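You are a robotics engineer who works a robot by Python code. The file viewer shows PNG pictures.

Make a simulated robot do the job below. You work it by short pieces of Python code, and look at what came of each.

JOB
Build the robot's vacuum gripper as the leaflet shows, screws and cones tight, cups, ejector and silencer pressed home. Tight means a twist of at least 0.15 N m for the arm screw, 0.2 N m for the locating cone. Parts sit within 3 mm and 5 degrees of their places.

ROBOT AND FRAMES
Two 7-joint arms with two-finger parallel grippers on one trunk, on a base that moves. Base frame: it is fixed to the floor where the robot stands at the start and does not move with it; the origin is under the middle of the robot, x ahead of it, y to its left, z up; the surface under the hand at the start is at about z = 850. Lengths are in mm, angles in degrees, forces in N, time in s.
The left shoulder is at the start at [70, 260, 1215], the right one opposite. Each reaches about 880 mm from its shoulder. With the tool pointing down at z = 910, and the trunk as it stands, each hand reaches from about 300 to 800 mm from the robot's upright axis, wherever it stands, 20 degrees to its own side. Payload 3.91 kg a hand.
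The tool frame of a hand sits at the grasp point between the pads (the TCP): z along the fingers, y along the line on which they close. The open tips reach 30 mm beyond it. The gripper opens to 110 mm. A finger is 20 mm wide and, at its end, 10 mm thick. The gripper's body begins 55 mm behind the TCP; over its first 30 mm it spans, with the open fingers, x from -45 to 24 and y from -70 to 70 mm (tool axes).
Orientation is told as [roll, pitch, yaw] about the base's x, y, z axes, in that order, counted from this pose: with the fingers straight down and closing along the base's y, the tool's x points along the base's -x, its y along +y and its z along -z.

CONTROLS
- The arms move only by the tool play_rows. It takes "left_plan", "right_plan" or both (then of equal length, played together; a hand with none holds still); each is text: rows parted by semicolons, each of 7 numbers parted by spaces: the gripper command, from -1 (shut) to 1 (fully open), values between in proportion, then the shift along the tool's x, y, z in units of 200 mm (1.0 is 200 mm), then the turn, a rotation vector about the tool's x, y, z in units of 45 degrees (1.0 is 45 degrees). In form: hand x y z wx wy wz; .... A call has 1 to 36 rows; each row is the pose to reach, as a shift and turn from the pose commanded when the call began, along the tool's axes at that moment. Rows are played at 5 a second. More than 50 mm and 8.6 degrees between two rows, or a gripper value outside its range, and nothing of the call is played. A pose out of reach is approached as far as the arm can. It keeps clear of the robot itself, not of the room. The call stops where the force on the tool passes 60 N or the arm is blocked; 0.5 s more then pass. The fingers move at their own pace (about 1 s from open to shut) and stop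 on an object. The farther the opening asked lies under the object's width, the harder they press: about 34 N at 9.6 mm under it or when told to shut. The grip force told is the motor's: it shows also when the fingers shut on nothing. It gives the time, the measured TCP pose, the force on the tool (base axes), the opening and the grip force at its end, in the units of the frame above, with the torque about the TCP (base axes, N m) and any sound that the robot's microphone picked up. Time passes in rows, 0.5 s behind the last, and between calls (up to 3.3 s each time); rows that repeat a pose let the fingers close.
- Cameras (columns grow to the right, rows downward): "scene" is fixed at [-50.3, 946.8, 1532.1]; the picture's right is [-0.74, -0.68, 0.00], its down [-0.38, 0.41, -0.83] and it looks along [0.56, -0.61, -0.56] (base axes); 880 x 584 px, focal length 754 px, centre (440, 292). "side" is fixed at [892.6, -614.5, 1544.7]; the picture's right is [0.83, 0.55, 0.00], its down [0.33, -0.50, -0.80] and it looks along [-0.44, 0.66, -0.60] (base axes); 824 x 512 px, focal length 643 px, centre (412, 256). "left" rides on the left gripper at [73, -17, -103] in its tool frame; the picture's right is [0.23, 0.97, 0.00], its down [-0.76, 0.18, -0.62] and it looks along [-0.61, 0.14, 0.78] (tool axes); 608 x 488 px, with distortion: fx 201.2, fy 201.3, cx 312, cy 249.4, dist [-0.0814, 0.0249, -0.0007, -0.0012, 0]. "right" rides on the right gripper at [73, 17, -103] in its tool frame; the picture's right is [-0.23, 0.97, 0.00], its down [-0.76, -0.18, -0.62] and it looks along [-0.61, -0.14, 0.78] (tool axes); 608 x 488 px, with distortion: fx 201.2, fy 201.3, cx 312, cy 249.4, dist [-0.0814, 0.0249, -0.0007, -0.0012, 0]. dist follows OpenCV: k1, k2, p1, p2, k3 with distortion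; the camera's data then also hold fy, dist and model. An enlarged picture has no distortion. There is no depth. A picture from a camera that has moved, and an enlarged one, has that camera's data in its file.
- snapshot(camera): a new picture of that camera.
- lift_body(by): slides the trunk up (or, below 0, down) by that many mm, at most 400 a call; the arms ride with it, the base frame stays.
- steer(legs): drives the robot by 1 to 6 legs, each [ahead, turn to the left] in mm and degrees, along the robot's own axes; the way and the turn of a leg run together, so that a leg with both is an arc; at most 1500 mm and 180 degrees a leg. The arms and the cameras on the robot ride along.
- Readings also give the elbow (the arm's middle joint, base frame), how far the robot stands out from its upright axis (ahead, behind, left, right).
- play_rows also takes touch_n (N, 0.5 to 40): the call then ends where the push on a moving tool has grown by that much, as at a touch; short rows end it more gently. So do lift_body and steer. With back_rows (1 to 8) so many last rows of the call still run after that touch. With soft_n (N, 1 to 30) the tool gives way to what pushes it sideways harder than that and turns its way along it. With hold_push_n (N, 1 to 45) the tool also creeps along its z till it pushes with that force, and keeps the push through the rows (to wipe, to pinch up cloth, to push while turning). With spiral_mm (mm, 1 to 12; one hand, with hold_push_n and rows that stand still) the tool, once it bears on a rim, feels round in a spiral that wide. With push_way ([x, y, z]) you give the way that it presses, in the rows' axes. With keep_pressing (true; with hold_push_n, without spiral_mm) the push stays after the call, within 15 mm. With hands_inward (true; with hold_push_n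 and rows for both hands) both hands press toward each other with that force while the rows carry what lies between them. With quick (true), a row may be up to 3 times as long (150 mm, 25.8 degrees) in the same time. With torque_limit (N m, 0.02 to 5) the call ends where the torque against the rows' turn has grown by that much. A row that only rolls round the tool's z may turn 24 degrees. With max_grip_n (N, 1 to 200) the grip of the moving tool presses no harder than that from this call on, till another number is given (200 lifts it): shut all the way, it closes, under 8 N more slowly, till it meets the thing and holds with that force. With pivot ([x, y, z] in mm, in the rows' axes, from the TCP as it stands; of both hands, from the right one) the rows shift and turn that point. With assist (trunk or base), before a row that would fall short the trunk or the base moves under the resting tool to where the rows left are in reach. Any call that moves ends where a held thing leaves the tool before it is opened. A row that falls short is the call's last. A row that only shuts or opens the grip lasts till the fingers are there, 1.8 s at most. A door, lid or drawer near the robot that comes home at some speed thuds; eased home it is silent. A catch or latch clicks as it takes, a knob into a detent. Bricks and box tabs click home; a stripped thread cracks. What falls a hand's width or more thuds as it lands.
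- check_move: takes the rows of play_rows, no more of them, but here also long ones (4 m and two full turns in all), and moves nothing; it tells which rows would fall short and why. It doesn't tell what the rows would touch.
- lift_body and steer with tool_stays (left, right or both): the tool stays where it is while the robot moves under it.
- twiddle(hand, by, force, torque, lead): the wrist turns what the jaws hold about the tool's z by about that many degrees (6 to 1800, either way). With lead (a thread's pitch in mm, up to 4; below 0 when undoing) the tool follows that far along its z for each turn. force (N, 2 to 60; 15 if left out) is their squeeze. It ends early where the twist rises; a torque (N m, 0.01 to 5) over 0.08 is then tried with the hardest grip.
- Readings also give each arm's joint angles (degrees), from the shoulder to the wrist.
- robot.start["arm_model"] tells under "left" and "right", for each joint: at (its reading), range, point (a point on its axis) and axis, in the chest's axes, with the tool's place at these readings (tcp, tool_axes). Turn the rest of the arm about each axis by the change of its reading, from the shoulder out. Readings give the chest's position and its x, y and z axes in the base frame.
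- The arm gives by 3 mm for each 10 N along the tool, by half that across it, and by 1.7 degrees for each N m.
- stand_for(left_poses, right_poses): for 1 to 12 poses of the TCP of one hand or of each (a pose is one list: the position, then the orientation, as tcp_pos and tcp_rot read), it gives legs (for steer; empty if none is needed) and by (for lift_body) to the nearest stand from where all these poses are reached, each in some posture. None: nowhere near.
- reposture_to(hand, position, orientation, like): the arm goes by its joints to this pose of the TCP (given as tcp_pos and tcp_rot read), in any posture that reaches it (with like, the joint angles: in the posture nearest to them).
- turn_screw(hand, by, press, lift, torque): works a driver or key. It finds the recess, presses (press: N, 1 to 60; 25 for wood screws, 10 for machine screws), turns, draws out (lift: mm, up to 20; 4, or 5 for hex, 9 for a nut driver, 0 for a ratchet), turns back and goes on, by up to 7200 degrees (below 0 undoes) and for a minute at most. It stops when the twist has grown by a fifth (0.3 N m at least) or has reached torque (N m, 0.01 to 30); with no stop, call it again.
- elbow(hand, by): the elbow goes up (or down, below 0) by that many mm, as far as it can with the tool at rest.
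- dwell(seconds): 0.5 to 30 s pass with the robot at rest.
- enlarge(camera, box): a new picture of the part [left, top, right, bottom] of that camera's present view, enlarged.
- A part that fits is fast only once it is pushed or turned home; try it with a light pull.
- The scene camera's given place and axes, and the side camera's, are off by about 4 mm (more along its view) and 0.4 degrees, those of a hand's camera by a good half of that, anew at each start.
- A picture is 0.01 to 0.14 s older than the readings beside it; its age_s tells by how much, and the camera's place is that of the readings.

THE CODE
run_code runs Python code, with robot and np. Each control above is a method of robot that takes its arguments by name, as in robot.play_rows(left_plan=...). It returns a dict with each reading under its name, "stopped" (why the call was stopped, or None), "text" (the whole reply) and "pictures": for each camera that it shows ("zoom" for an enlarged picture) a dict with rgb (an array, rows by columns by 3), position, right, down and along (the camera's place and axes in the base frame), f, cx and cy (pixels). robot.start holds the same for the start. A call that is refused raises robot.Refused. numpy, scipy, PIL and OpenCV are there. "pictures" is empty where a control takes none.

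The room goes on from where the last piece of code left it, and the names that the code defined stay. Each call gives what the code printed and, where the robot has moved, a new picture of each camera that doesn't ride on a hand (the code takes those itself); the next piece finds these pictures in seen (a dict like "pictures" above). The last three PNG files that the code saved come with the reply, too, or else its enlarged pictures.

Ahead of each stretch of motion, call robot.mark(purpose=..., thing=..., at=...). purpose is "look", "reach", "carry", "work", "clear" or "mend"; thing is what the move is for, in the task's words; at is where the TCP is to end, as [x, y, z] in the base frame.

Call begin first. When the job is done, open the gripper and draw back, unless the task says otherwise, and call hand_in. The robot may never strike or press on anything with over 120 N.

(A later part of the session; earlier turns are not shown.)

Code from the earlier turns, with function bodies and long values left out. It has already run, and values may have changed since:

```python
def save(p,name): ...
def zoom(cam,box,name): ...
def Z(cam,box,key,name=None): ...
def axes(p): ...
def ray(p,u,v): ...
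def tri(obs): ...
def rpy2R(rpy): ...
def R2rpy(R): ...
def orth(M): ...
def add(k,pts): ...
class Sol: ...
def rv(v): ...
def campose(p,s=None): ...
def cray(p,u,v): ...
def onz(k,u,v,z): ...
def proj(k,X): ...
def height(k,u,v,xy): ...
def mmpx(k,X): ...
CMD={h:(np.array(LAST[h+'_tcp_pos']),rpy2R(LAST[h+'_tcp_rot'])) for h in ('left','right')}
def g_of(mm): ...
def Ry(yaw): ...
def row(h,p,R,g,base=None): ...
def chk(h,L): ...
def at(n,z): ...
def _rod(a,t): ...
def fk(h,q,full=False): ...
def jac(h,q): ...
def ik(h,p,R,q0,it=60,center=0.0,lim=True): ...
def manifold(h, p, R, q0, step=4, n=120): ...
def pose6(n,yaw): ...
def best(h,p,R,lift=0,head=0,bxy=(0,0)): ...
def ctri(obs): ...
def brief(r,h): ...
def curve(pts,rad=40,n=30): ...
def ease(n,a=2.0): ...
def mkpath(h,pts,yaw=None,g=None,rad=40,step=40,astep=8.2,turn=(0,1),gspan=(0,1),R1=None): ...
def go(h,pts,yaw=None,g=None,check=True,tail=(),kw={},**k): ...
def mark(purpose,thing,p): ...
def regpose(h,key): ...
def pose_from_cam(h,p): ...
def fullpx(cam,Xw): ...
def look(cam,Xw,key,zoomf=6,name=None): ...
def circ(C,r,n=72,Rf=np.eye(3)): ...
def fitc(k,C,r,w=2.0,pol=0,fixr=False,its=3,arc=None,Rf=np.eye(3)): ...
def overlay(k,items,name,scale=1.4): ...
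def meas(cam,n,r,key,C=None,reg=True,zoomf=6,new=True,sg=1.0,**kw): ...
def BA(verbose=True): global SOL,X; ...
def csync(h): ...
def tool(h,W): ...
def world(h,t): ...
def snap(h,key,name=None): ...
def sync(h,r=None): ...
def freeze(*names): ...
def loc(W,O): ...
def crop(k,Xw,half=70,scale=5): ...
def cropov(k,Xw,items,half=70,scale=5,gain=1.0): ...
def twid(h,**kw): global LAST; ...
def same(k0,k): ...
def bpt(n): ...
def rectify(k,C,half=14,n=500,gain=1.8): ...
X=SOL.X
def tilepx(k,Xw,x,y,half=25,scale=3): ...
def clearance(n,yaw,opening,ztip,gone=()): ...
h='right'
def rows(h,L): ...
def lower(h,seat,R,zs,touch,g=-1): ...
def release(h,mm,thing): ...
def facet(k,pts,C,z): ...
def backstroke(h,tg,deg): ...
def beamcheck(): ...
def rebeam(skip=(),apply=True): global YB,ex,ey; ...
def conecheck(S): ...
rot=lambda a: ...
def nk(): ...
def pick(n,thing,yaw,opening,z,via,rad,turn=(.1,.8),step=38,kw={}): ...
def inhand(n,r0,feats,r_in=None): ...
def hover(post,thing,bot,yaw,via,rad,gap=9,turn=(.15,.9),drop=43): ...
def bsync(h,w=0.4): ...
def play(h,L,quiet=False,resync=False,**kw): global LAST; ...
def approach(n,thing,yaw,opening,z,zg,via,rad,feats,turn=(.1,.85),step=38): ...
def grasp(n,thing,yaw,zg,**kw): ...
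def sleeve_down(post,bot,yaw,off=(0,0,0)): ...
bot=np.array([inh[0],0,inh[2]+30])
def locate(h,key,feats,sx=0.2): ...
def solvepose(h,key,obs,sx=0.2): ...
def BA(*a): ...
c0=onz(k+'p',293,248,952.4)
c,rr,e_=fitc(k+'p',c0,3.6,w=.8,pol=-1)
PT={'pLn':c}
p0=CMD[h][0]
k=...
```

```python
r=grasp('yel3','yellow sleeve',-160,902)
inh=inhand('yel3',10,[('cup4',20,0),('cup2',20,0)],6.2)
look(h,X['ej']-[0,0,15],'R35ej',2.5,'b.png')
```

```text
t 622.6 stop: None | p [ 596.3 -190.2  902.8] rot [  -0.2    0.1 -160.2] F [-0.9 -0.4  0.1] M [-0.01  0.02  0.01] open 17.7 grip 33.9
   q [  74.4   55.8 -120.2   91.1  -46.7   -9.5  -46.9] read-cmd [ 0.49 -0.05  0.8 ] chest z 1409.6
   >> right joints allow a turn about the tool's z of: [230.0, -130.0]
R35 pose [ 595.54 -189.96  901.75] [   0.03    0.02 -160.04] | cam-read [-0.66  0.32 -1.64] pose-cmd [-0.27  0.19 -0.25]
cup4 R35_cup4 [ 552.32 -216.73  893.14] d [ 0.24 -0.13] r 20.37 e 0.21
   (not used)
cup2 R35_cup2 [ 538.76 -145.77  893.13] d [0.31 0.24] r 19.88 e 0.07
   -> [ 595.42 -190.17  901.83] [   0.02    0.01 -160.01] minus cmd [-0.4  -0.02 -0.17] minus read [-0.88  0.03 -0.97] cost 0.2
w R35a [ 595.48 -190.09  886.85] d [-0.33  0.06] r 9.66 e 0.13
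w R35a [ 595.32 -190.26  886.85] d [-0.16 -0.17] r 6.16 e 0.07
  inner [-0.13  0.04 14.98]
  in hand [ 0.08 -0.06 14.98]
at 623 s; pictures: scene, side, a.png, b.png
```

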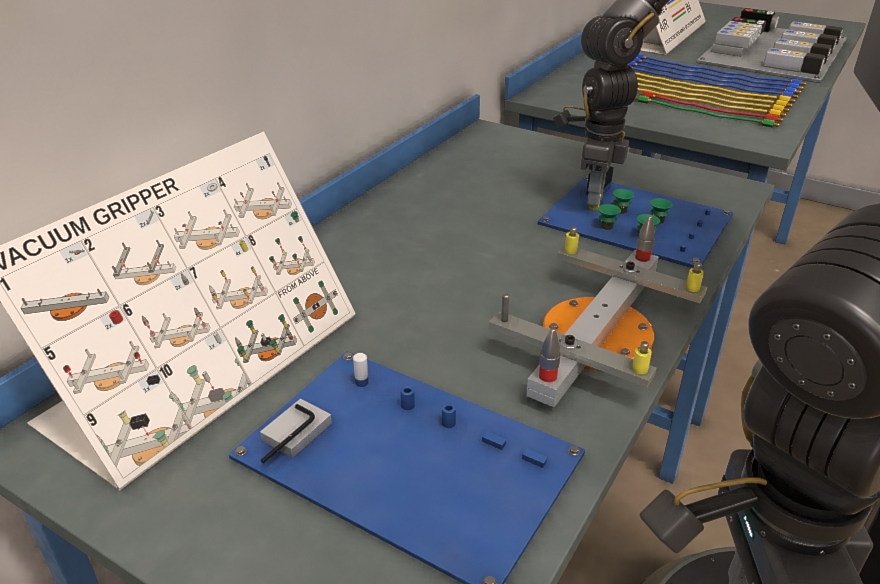

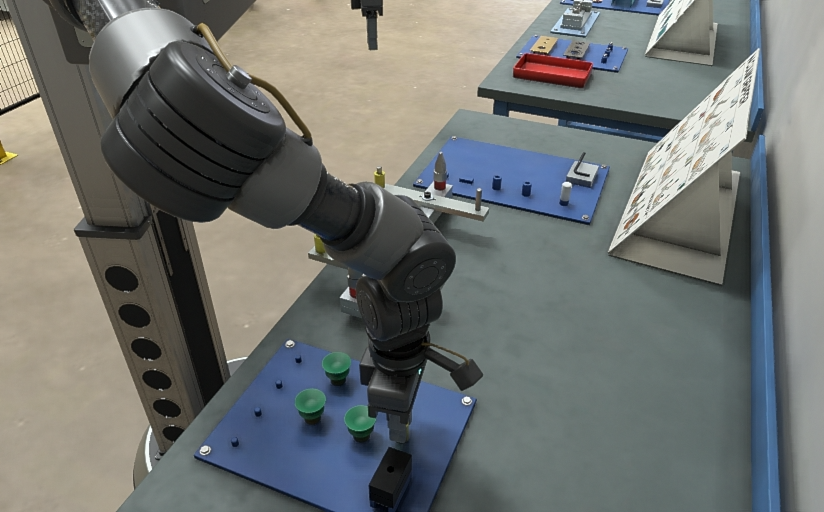

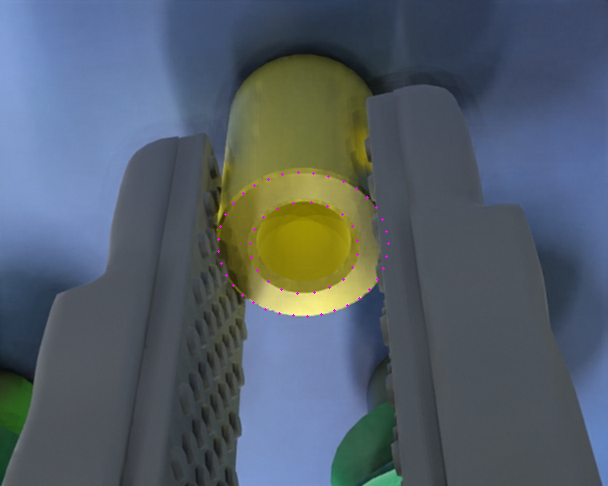

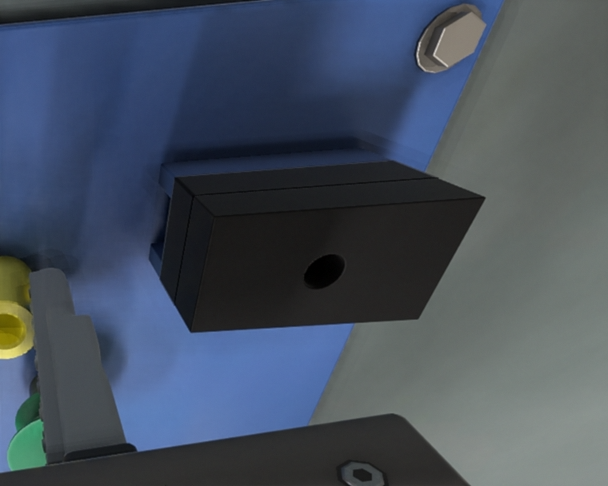

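```python
cs=np.array([onz('R35ej',u,v,901) for u,v in [(215,216),(485,198),(418,319),(191,332)]]); print(cs,cs.mean(0),onz('R35ej',324,271,901))
print([ (np.linalg.norm(cs[i]-cs[i-1]).round(1),np.degrees(np.arctan2(*(cs[i]-cs[i-1])[[1,0]])).round(1)) for i in range(4)])
EJC=cs
look(h,X['ej']-[0,0,22]+[-5,28,0],'R35ej2',6,'b.png')
bot=np.array([inh[0],0,inh[2]+30])
k=hover('pLf','yellow sleeve',bot,-160,via=[[595.5,-190.1,-25],[560,40,10]],rad=[45,80,10])
Pp=X['pLf']; look(h,Pp-[0,0,25],k+'b',6)
overlay(k+'b',[circ(Pp-[0,0,z],5,24) for z in (43,25,10)]+[circ(world(h,bot),10,30)],'a.png',2)
```

```text
[[ 639.27 -230.19  901.  ]
 [ 649.6  -284.65  901.  ]
 [ 620.65 -290.42  901.  ]
 [ 610.25 -235.96  901.  ]] [ 629.94 -260.3   901.  ] [ 630.03 -260.27  901.  ]
[(np.float64(29.6), np.float64(11.2)), (np.float64(55.4), np.float64(-79.3)), (np.float64(29.5), np.float64(-168.7)), (np.float64(55.4), np.float64(100.8))]
t 626.7 stop: None | p [ 455.5  260.9 1007.9] rot [  -0.2    0.1 -160.2] F [-0.3 -0.2 -0.7] M [-0.01 -0.03 -0.02] open 17.7 grip 33.9
   q [  83.1   -5.1 -108.9   69.6  -70.4   -0.3   -5. ] read-cmd [ 1.43 -0.01  1.53] chest z 1408.1
   >> right joints allow a turn about the tool's z of: [180.0, -190.0]
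R36 pose [ 454.74  261.12 1006.56] [  -0.06    0.18 -160.1 ] | cam-read [-0.66  0.26 -2.61] pose-cmd [0.67 0.21 0.18]
ejR R36_ejR [380.18 120.99 897.3 ] d [1.17 0.65] r 4.37 e 0.04
ejL R36_ejL [374.63 152.36 897.27] d [1.14 0.59] r 4.34 e 0.04
   -> [ 454.4   261.   1006.87] [  -0.02    0.06 -160.15] minus cmd [0.32 0.09 0.49] minus read [-1.1   0.1  -1.03] cost 0.9
bottom - post [0.36 0.13 9.49]
at 627 s; pictures: scene, side, b.png, a.png
```

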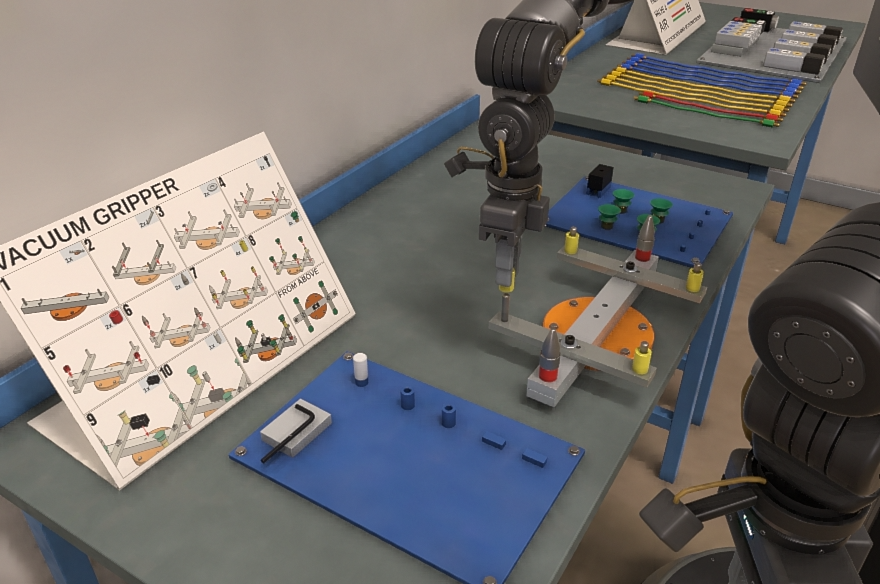

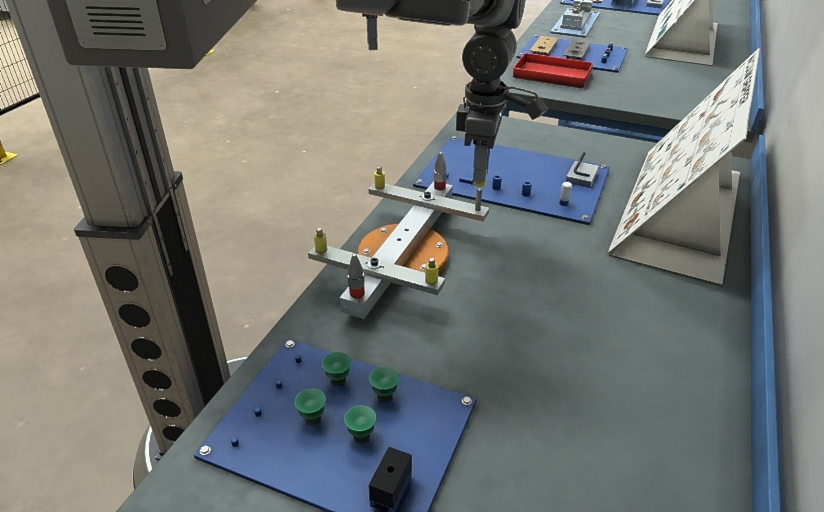

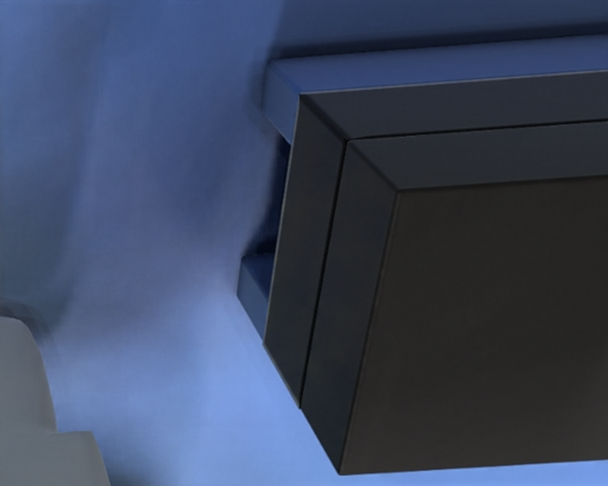

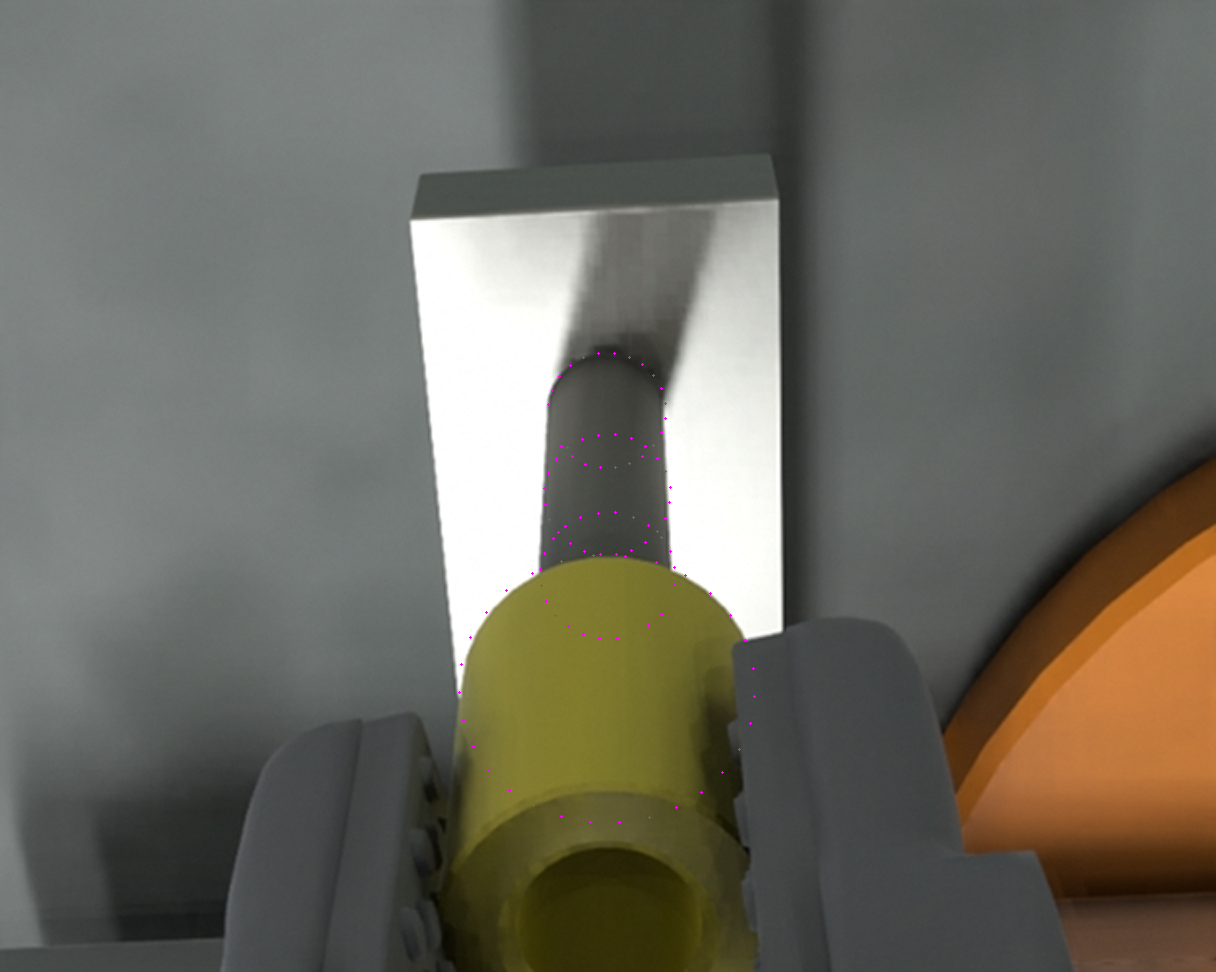

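```python
e,k=sleeve_down('pLf',bot,-160,off=np.array([-.1,.1,0]))
locate(h,k,[('ejR',4.35,1),('ejL',4.35,1)])
overlay(k+'p',[circ(X['pLf'],3.2,20)],'a.png',1)
Z('scene',[130,200,360,400],'leaf8','b.png')
```

```text
t 629.7 stop: None | p [454.7 261.3 955.1] rot [  -0.2    0.2 -160.1] F [1.  1.4 2.2] M [ 0.01  0.01 -0.04] open 17.7 grip 34.1
   q [  77.7   -7.  -112.3   62.4  -65.9   -1.7   -9.4] read-cmd [0.73 0.29 2.73] chest z 1408.4
   >> right joints allow a turn about the tool's z of: [190.0, -180.0]
R37 pose [453.79 262.   954.18] [  -0.09    0.18 -160.09] | cam-read [-1.18  1.88 -1.2 ] pose-cmd [-0.19  0.99  1.81]
bottom - seat [-0.18  1.21 -0.19]
ejR R37_ejR [379.28 121.38 897.3 ] d [0.28 1.03] r 3.91 e 0.26
   (not used)
ejL R37_ejL [373.78 152.53 897.27] d [0.28 0.76] r 4.45 e 0.19
   (not used)
   -> [453.79 262.   954.18] [  -0.09    0.18 -160.09] minus cmd [-0.19  0.99  1.81] minus read [-0.91  0.7  -0.92] cost 0.0
at 630 s; pictures: scene, side, a.png, b.png
```

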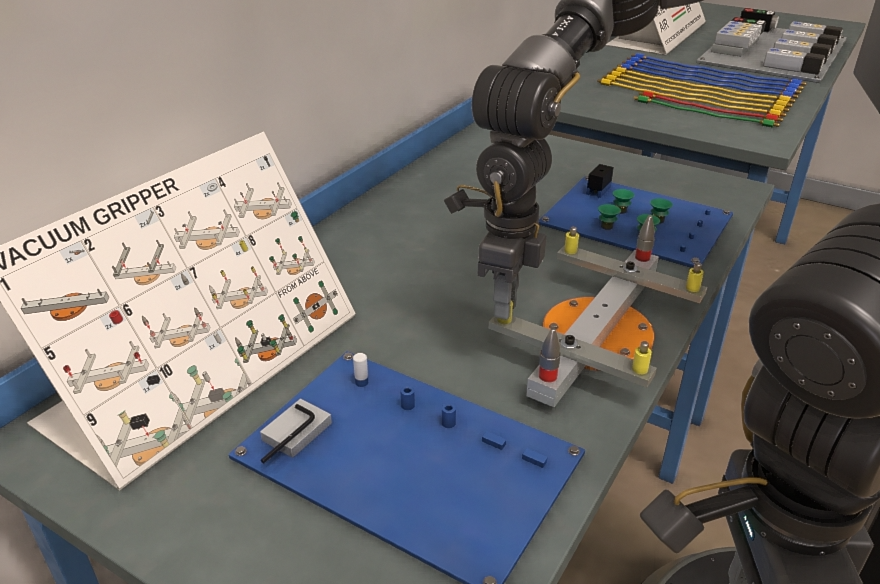

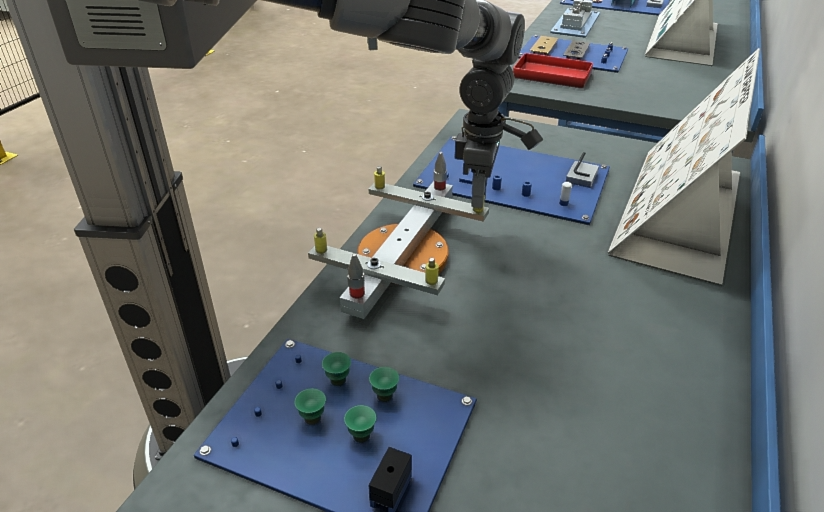

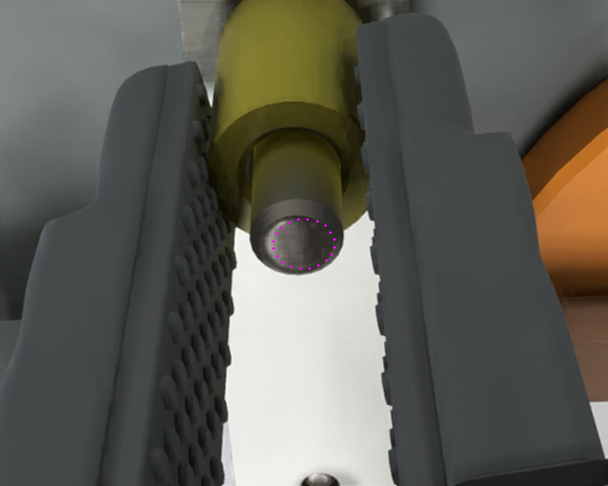

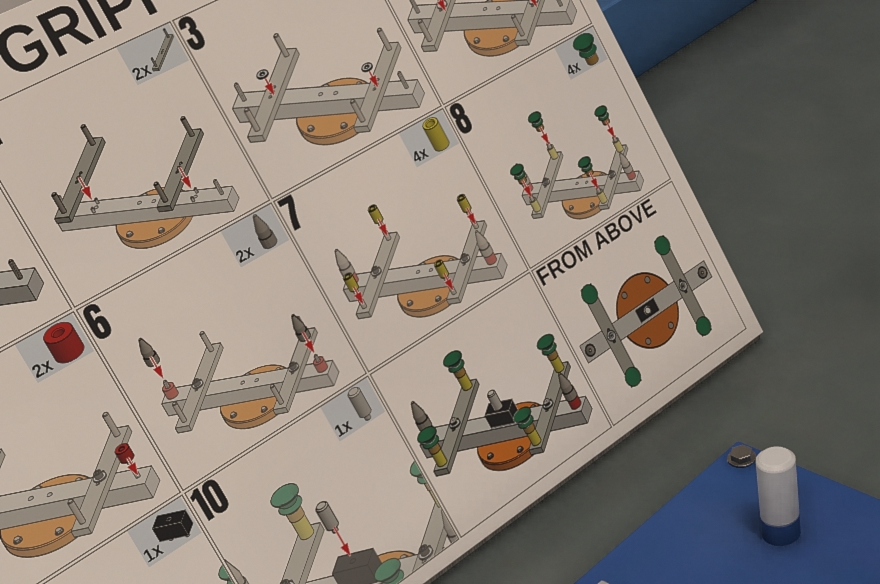

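```python
c0=onz(k+'p',297,241,952.4); c,rr,e_=fitc(k+'p',c0,3.3,w=.6,pol=0); print(c0,c,rr,e_,X['pLf']); PT['pLf']=c
look('side',X['cup3']-[0,0,18],'cs',12,'a.png'); look('scene',X['cup2']-[0,0,18],'cs2',14,'b.png')
Z('scene',[285,205,305,228],'leafcup','c.png')
```

```text
[454.42 261.65 952.4 ] [453.96 261.04 952.4 ] 3.7951395333440234 0.11077491471340017 [454.15 260.94 952.39]
at 630 s; pictures: a.png, b.png, c.png
```

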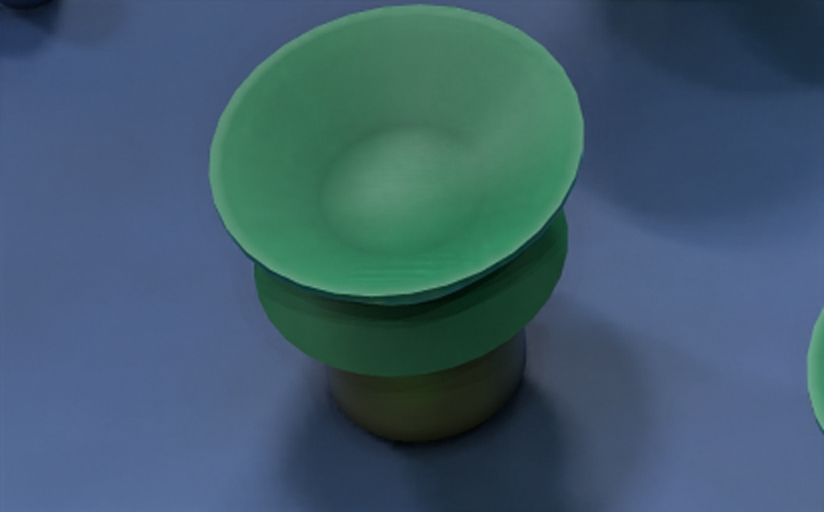

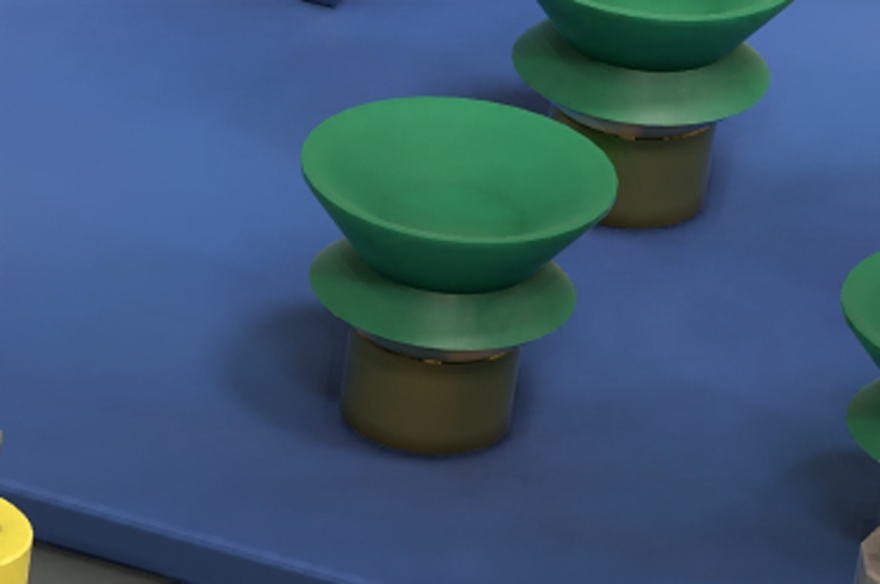

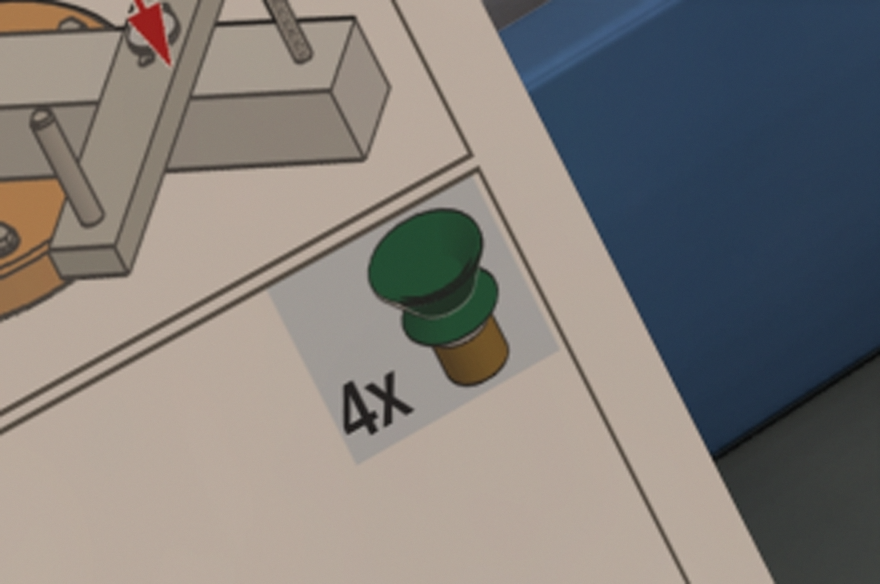

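```python
release(h,29,'yellow sleeve')
p0=CMD[h][0]
k=approach('cup2','green cup',-165,50,930,901,[[p0[0],p0[1],1005],[545,50,1010],at('cup2',980)],[25,80,35],[('cup2',20,0),('cup1',20,0),('cup4',20,0),('cup3',20,0)])
look(h,X['cup2']-[0,0,10],k+'a',3.5,'a.png')
```

```text
t 634.2 stop: None | p [ 538.9 -146.2  931.1] rot [   0.1   -0.2 -164.7] F [ 0.1 -0.6  0.4] M [ 0.02 -0.03 -0.02] open 49.8 grip 0.1
   q [  76.    54.5 -117.5  105.8  -54.   -17.6  -28.7] read-cmd [ 0.45 -0.19  1.1 ] chest z 1407.1
   >> right joints allow a turn about the tool's z of: [200.0, -150.0]
R38 pose [ 538.39 -145.75  929.96] [   0.12   -0.23 -164.72] | cam-read [ 0.15  1.04 -1.94] pose-cmd [-0.06  0.26 -0.04]
cup2 R38_cup2 [ 537.74 -146.33  893.13] d [-0.7  -0.32] r 20.15 e 0.07
cup1 R38_cup1 [ 466.54 -160.    893.12] d [-1.17 -0.3 ] r 20.01 e 0.04
cup4 R38_cup4 [ 551.19 -217.44  893.14] d [-0.89 -0.84] r 20.07 e 0.03
cup3 R38_cup3 [ 479.99 -231.08  893.1 ] d [-1.42 -0.83] r 20.17 e 0.12
   -> [ 538.77 -145.48  929.38] [   0.05   -0.16 -164.65] minus cmd [ 0.32  0.53 -0.62] minus read [-0.13  0.72 -1.72] cost 1.7
part in tool [-0.35  0.4  36.25]
at 634 s; pictures: scene, side, a.png
```

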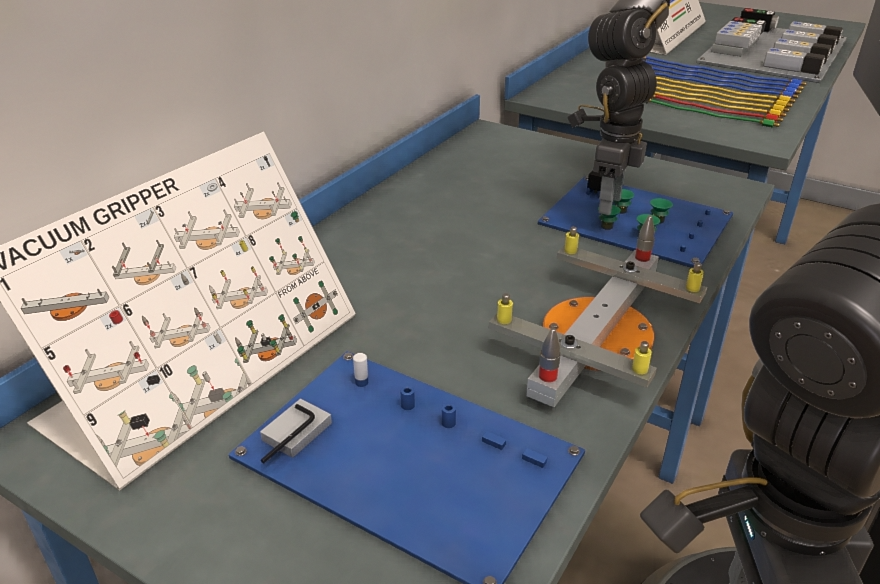

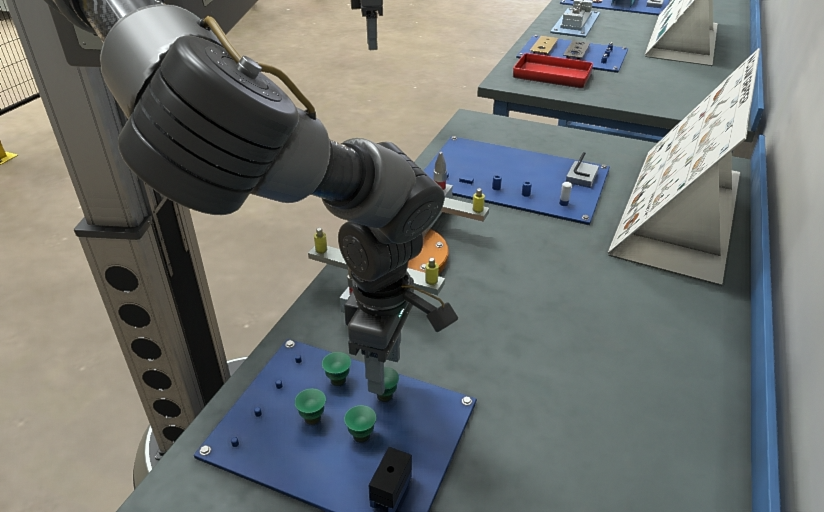

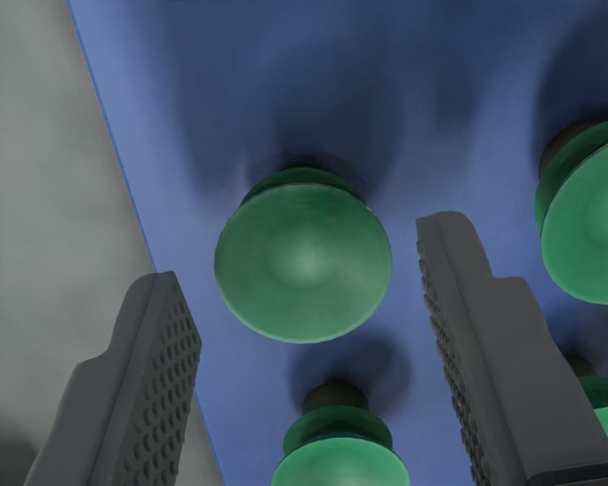

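```python
r=grasp('cup2','green cup',-165,901)
k=nk(); snap(h,k); locate(h,k,[('cup1',20,0),('cup4',20,0),('cup3',20,0)])
c,rr=meas(h,'w',20,k+'a',C=X['cup2'],reg=False,w=2.5,zoomf=5); print(tool(h,c))
overlay(k+'a',[circ(c,rr,48),circ(c-[0,0,17.3],17,48),circ(c-[0,0,35.7],10.5,48)],'a.png',2)
```

```text
t 636.4 stop: None | p [ 538.3 -146.4  902.3] rot [  -0.1    0.2 -165.1] F [-0.7 -0.5  0.3] M [ 0.    0.   -0.01] open 37.4 grip 33.8
   q [  72.1   53.2 -117.5  102.1  -50.1  -18.6  -31. ] read-cmd [-0.15 -0.39  1.3 ] chest z 1407.1
   >> right joints allow a turn about the tool's z of: [210.0, -150.0]
R39 pose [ 538.18 -146.21  901.18] [  -0.07    0.3  -165.13] | cam-read [ 1.47  0.15 -1.86] pose-cmd [-0.27 -0.2   0.18]
cup1 R39_cup1 [ 467.13 -158.47  893.12] d [-0.58  1.23] r 20.59 e 0.26
   (not used)
cup4 R39_cup4 [ 551.92 -216.48  893.14] d [-0.16  0.11] r 19.91 e 0.03
cup3 R39_cup3 [ 481.03 -230.01  893.1 ] d [-0.38  0.24] r 20.06 e 0.26
   (not used)
   -> [ 538.3  -146.31  901.18] [  -0.07    0.3  -165.12] minus cmd [-0.15 -0.3   0.18] minus read [ 0.    0.09 -1.12] cost 0.1
w R39a [ 538.78 -146.35  893.13] d [ 0.34 -0.34] r 20.05 e 0.06
[0.41 0.17 8.05]
at 636 s; pictures: scene, side, a.png
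```

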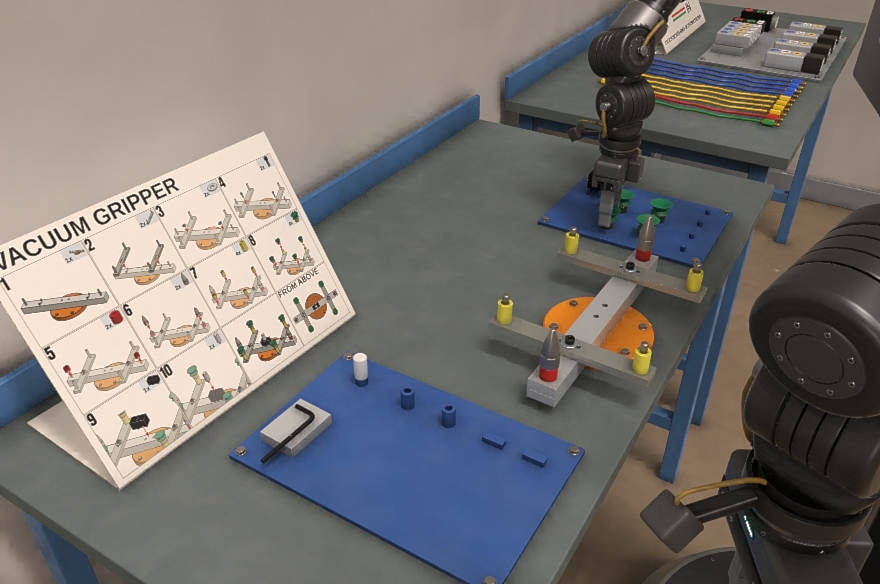

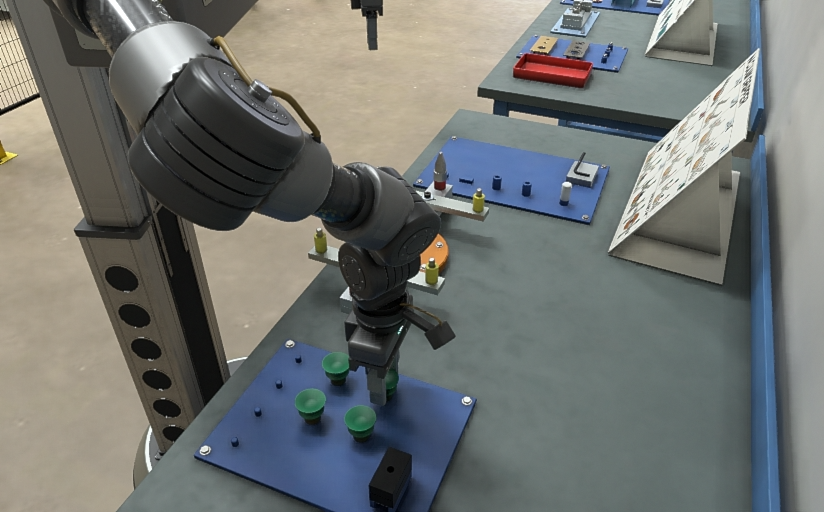

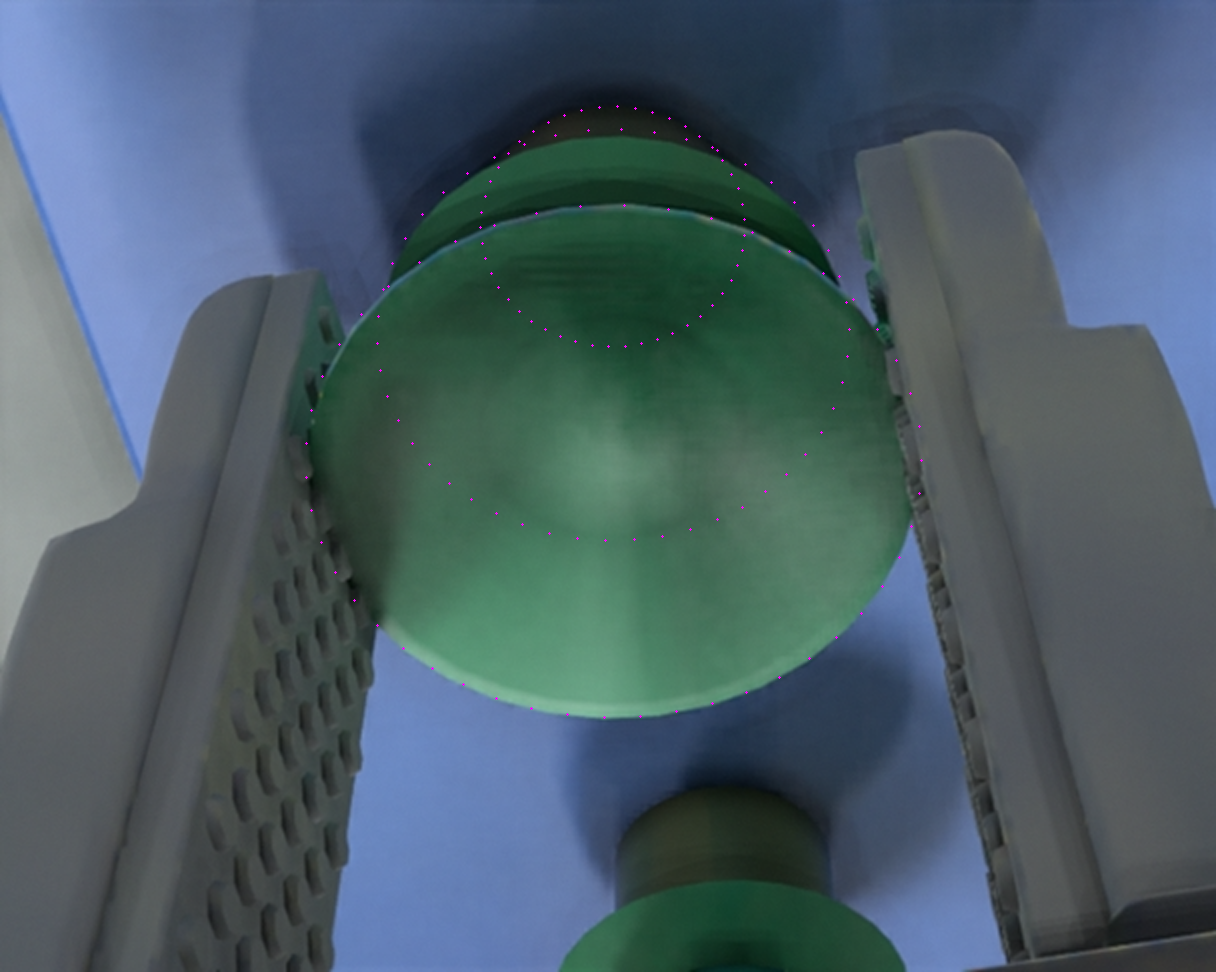

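```python
inh=tool(h,c); bot=np.array([inh[0],0,inh[2]+35.7]); Rin=SOL.pose[k][0]
bot=tool(h,c-[0,0,35.7]); print(bot)
k=hover('pLf','green cup',bot,-165,via=[[538.4,-146.2,-20],[545,50,12]],rad=[45,80,10],gap=7,drop=13)
Pp=X['pLf']; look(h,world(h,[0,0,25]),k+'b',4.5)
c,rr=meas(h,'w',20,k+'b',C=world(h,inh),reg=False,w=2.,new=False); print(tool(h,c))
overlay(k+'b',[circ(Pp-[0,0,z],10,36) for z in (43,13)]+[circ(world(h,bot),10.5,30),circ(c,rr,48)],'a.png',2)
look('scene',Pp,'t1',9,'b.png'); look('side',Pp,'t2',9,'c.png')
```

```text
[ 0.23  0.21 43.75]
t 640.1 stop: None | p [ 455.2  259.9 1005. ] rot [  -0.2    0.2 -165.1] F [ 0.5 -0.7  0.3] M [-0.04  0.   -0.04] open 37.4 grip 33.7
   q [  82.7   -4.9 -108.6   69.7  -70.5   -0.9   -0.1] read-cmd [ 1.33 -1.18  1.85] chest z 1406.5
   >> right joints allow a turn about the tool's z of: [180.0, -190.0]
R40 pose [ 454.63  260.43 1003.92] [  -0.08    0.19 -165.25] | cam-read [-0.03  1.28 -1.72] pose-cmd [ 0.76 -0.66  0.78]
ejR R40_ejR [378.83 120.   897.3 ] d [-0.17 -0.35] r 4.40 e 0.04
ejL R40_ejL [373.33 151.64 897.27] d [-0.16 -0.13] r 4.40 e 0.03
   -> [ 454.64  260.47 1003.83] [  -0.11    0.21 -165.26] minus cmd [ 0.77 -0.61  0.69] minus read [-0.56  0.57 -1.17] cost 0.2
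bottom - post [ 0.9  -0.49  7.69]
w R40b [455.14 260.45 995.78] d [0.03 0.02] r 20.07 e 0.07
[0.45 0.16 8.05]
at 640 s; pictures: scene, side, a.png, b.png, c.png
```

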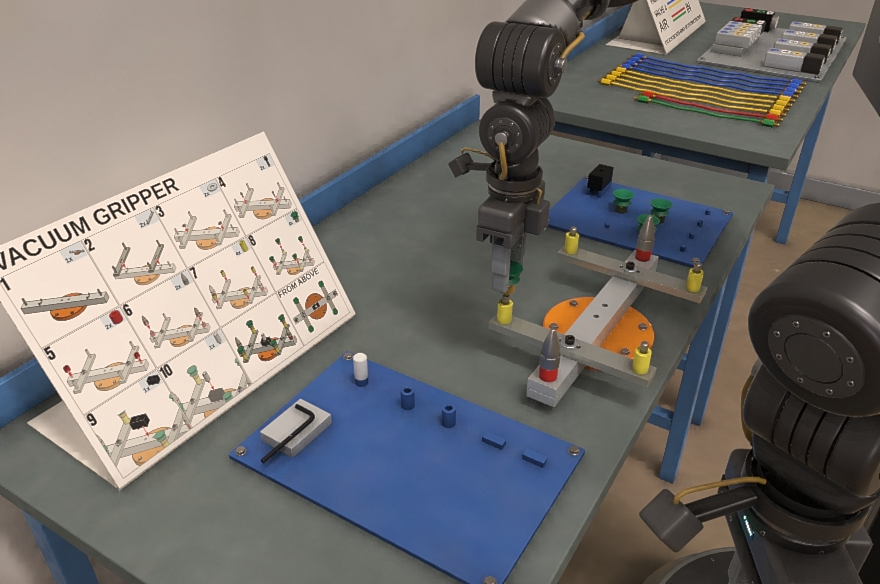

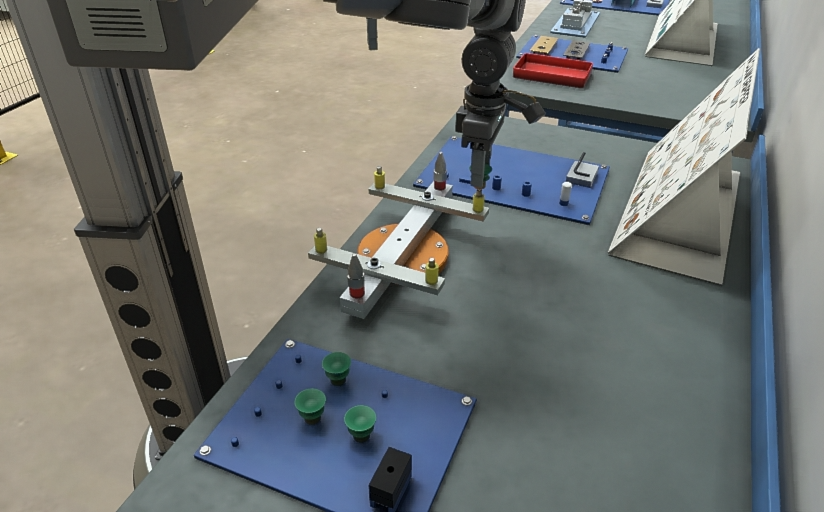

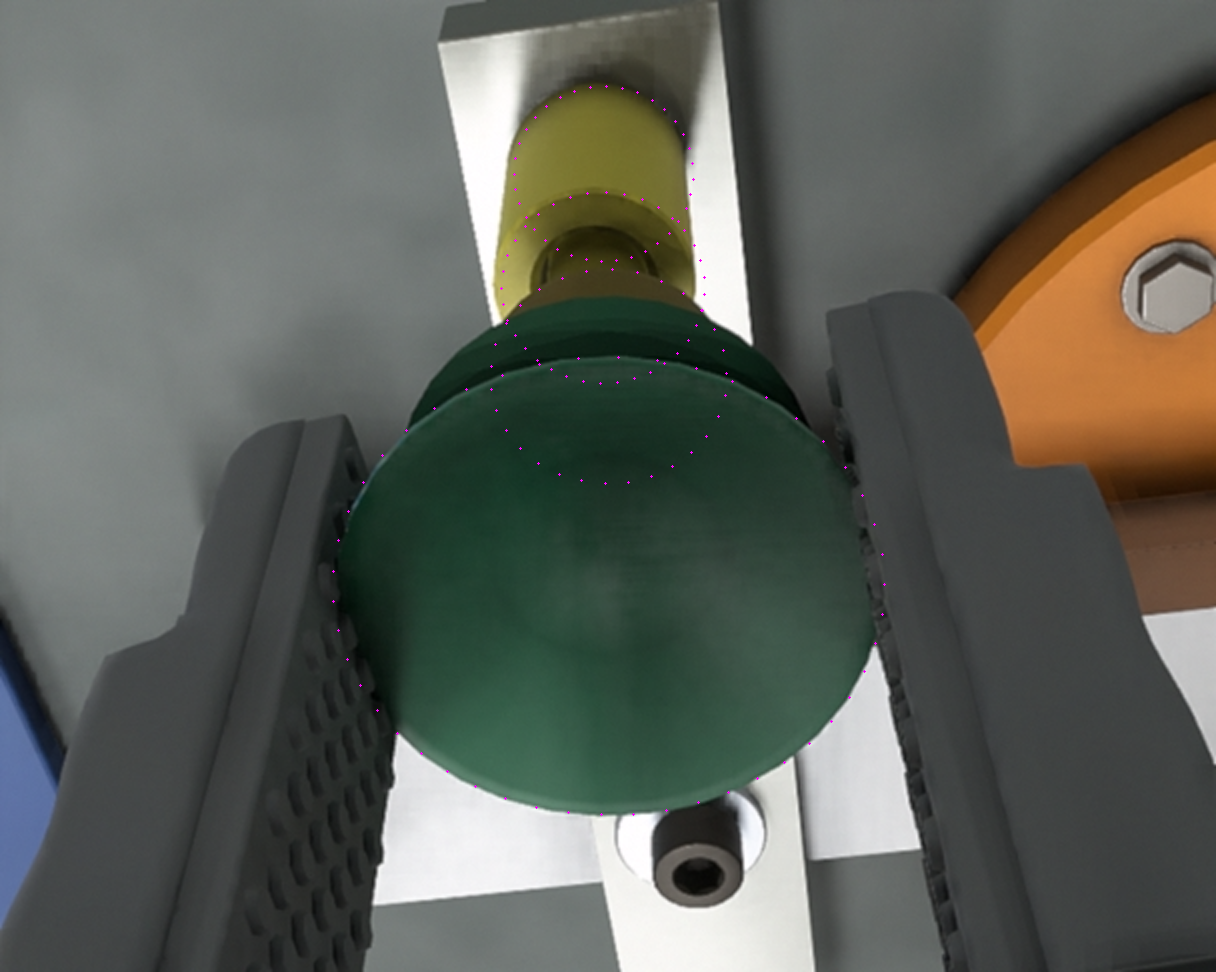

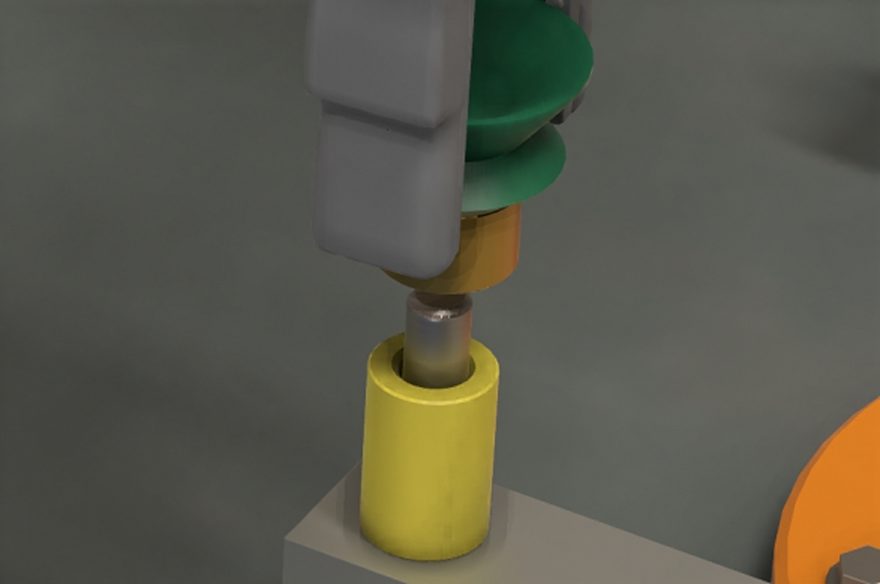

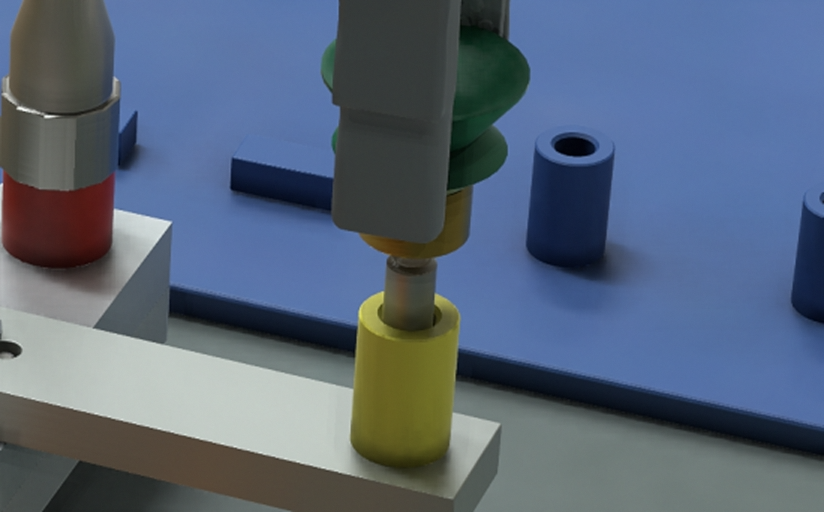

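```python
look('scene',[376,136,880],'ref_sc',3); look('side',[376,136,880],'ref_sd',3)
bsync(h); R=Ry(-165); off=np.array([-.1,.3,0]); seat=X['pLf']+off-[0,0,13]-R@bot; mark('carry','green cup',seat)
r=lower(h,seat,R,(17,14,12,10,8,6,4,2,0,-2,-4),10)
print(r['text'][-700:])
k=nk(); snap(h,k); print('bottom - seat',world(h,bot)-X['pLf']+[0,0,13])
look(h,world(h,[0,0,25]),k+'b',4.5)
c,rr=meas(h,'w',20,k+'b',C=world(h,inh),reg=False,w=2.,new=False); print(tool(h,c))
overlay(k+'b',[circ(Pp-[0,0,z],10,36) for z in (43,)]+[circ(world(h,bot),10.5,30),circ(c,rr,48)],'a.png',1)
look('scene',Pp,'t1',9,'b.png'); look('side',Pp,'t2',9,'c.png')
```

```text
t 643.1 stop: stopped in row 11 (right hand): the force on the tool changed by as much as was asked; the commanded pose now lies on the row's line, as far along as the tool got | p [454.3 262.5 984.9] rot [   0.2   -0.1 -164.6] F [ 0.6 -1.5  0.6] M [ 0.   -0.05  0.01] open 37.4 grip 33.6
   q [  80.8   -6.  -110.1   66.2  -69.1   -0.8   -2.6] read-cmd [0.53 1.12 5.75] chest z 1406.3
   >> right joints allow a turn about the tool's z of: [180.0, -190.0]
   >> heard: snap
   >> stopped in row 11 (right hand): the force on the tool changed by as much as was asked; the commanded pose now lies on the row's line, as far along as the tool got
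ontact_force: [0.6, -1.5, 0.6]
right_wrist_torque: [0.0, -0.05, 0.01]
right_opening: 37.4
right_gripper_force: 33.6
right_joint angles: [80.8, -6.0, -110.1, 66.2, -69.1, -0.8, -2.6]
right_elbow: [475.9, 46.8, 1336.8]
right joints allow a turn about the tool's z of: [180.0, -190.0]
trunk travel left (down, up): [-917.0, 23.0]
robot x, y, heading: [-0.8, 1.0, 29.0]
stands out: [619.0, 284.0, 708.0, 323.0]
chest position: [0.2, 0.4, 1406.3]
chest axes: [[0.8738, 0.4863, 0.0001], [-0.4863, 0.8738, 0.0], [-0.0001, 0.0, 1.0]]
heard: snap
stopped in row 11 (right hand): the force on the tool changed by as much as was asked; the commanded pose now lies on the row's line, as far along as the tool got
R41 pose [453.87 262.75 984.12] [   0.05   -0.06 -164.64] | cam-read [ 0.43  0.35 -0.74] pose-cmd [0.37 0.05 0.02]
bottom - seat [-0.03  1.62  0.97]
w R41b [454.34 262.68 976.06] d [ 0.03 -0.  ] r 20.07 e 0.06
[0.44 0.18 8.05]
at 643 s; pictures: scene, side, a.png, b.png, c.png
```

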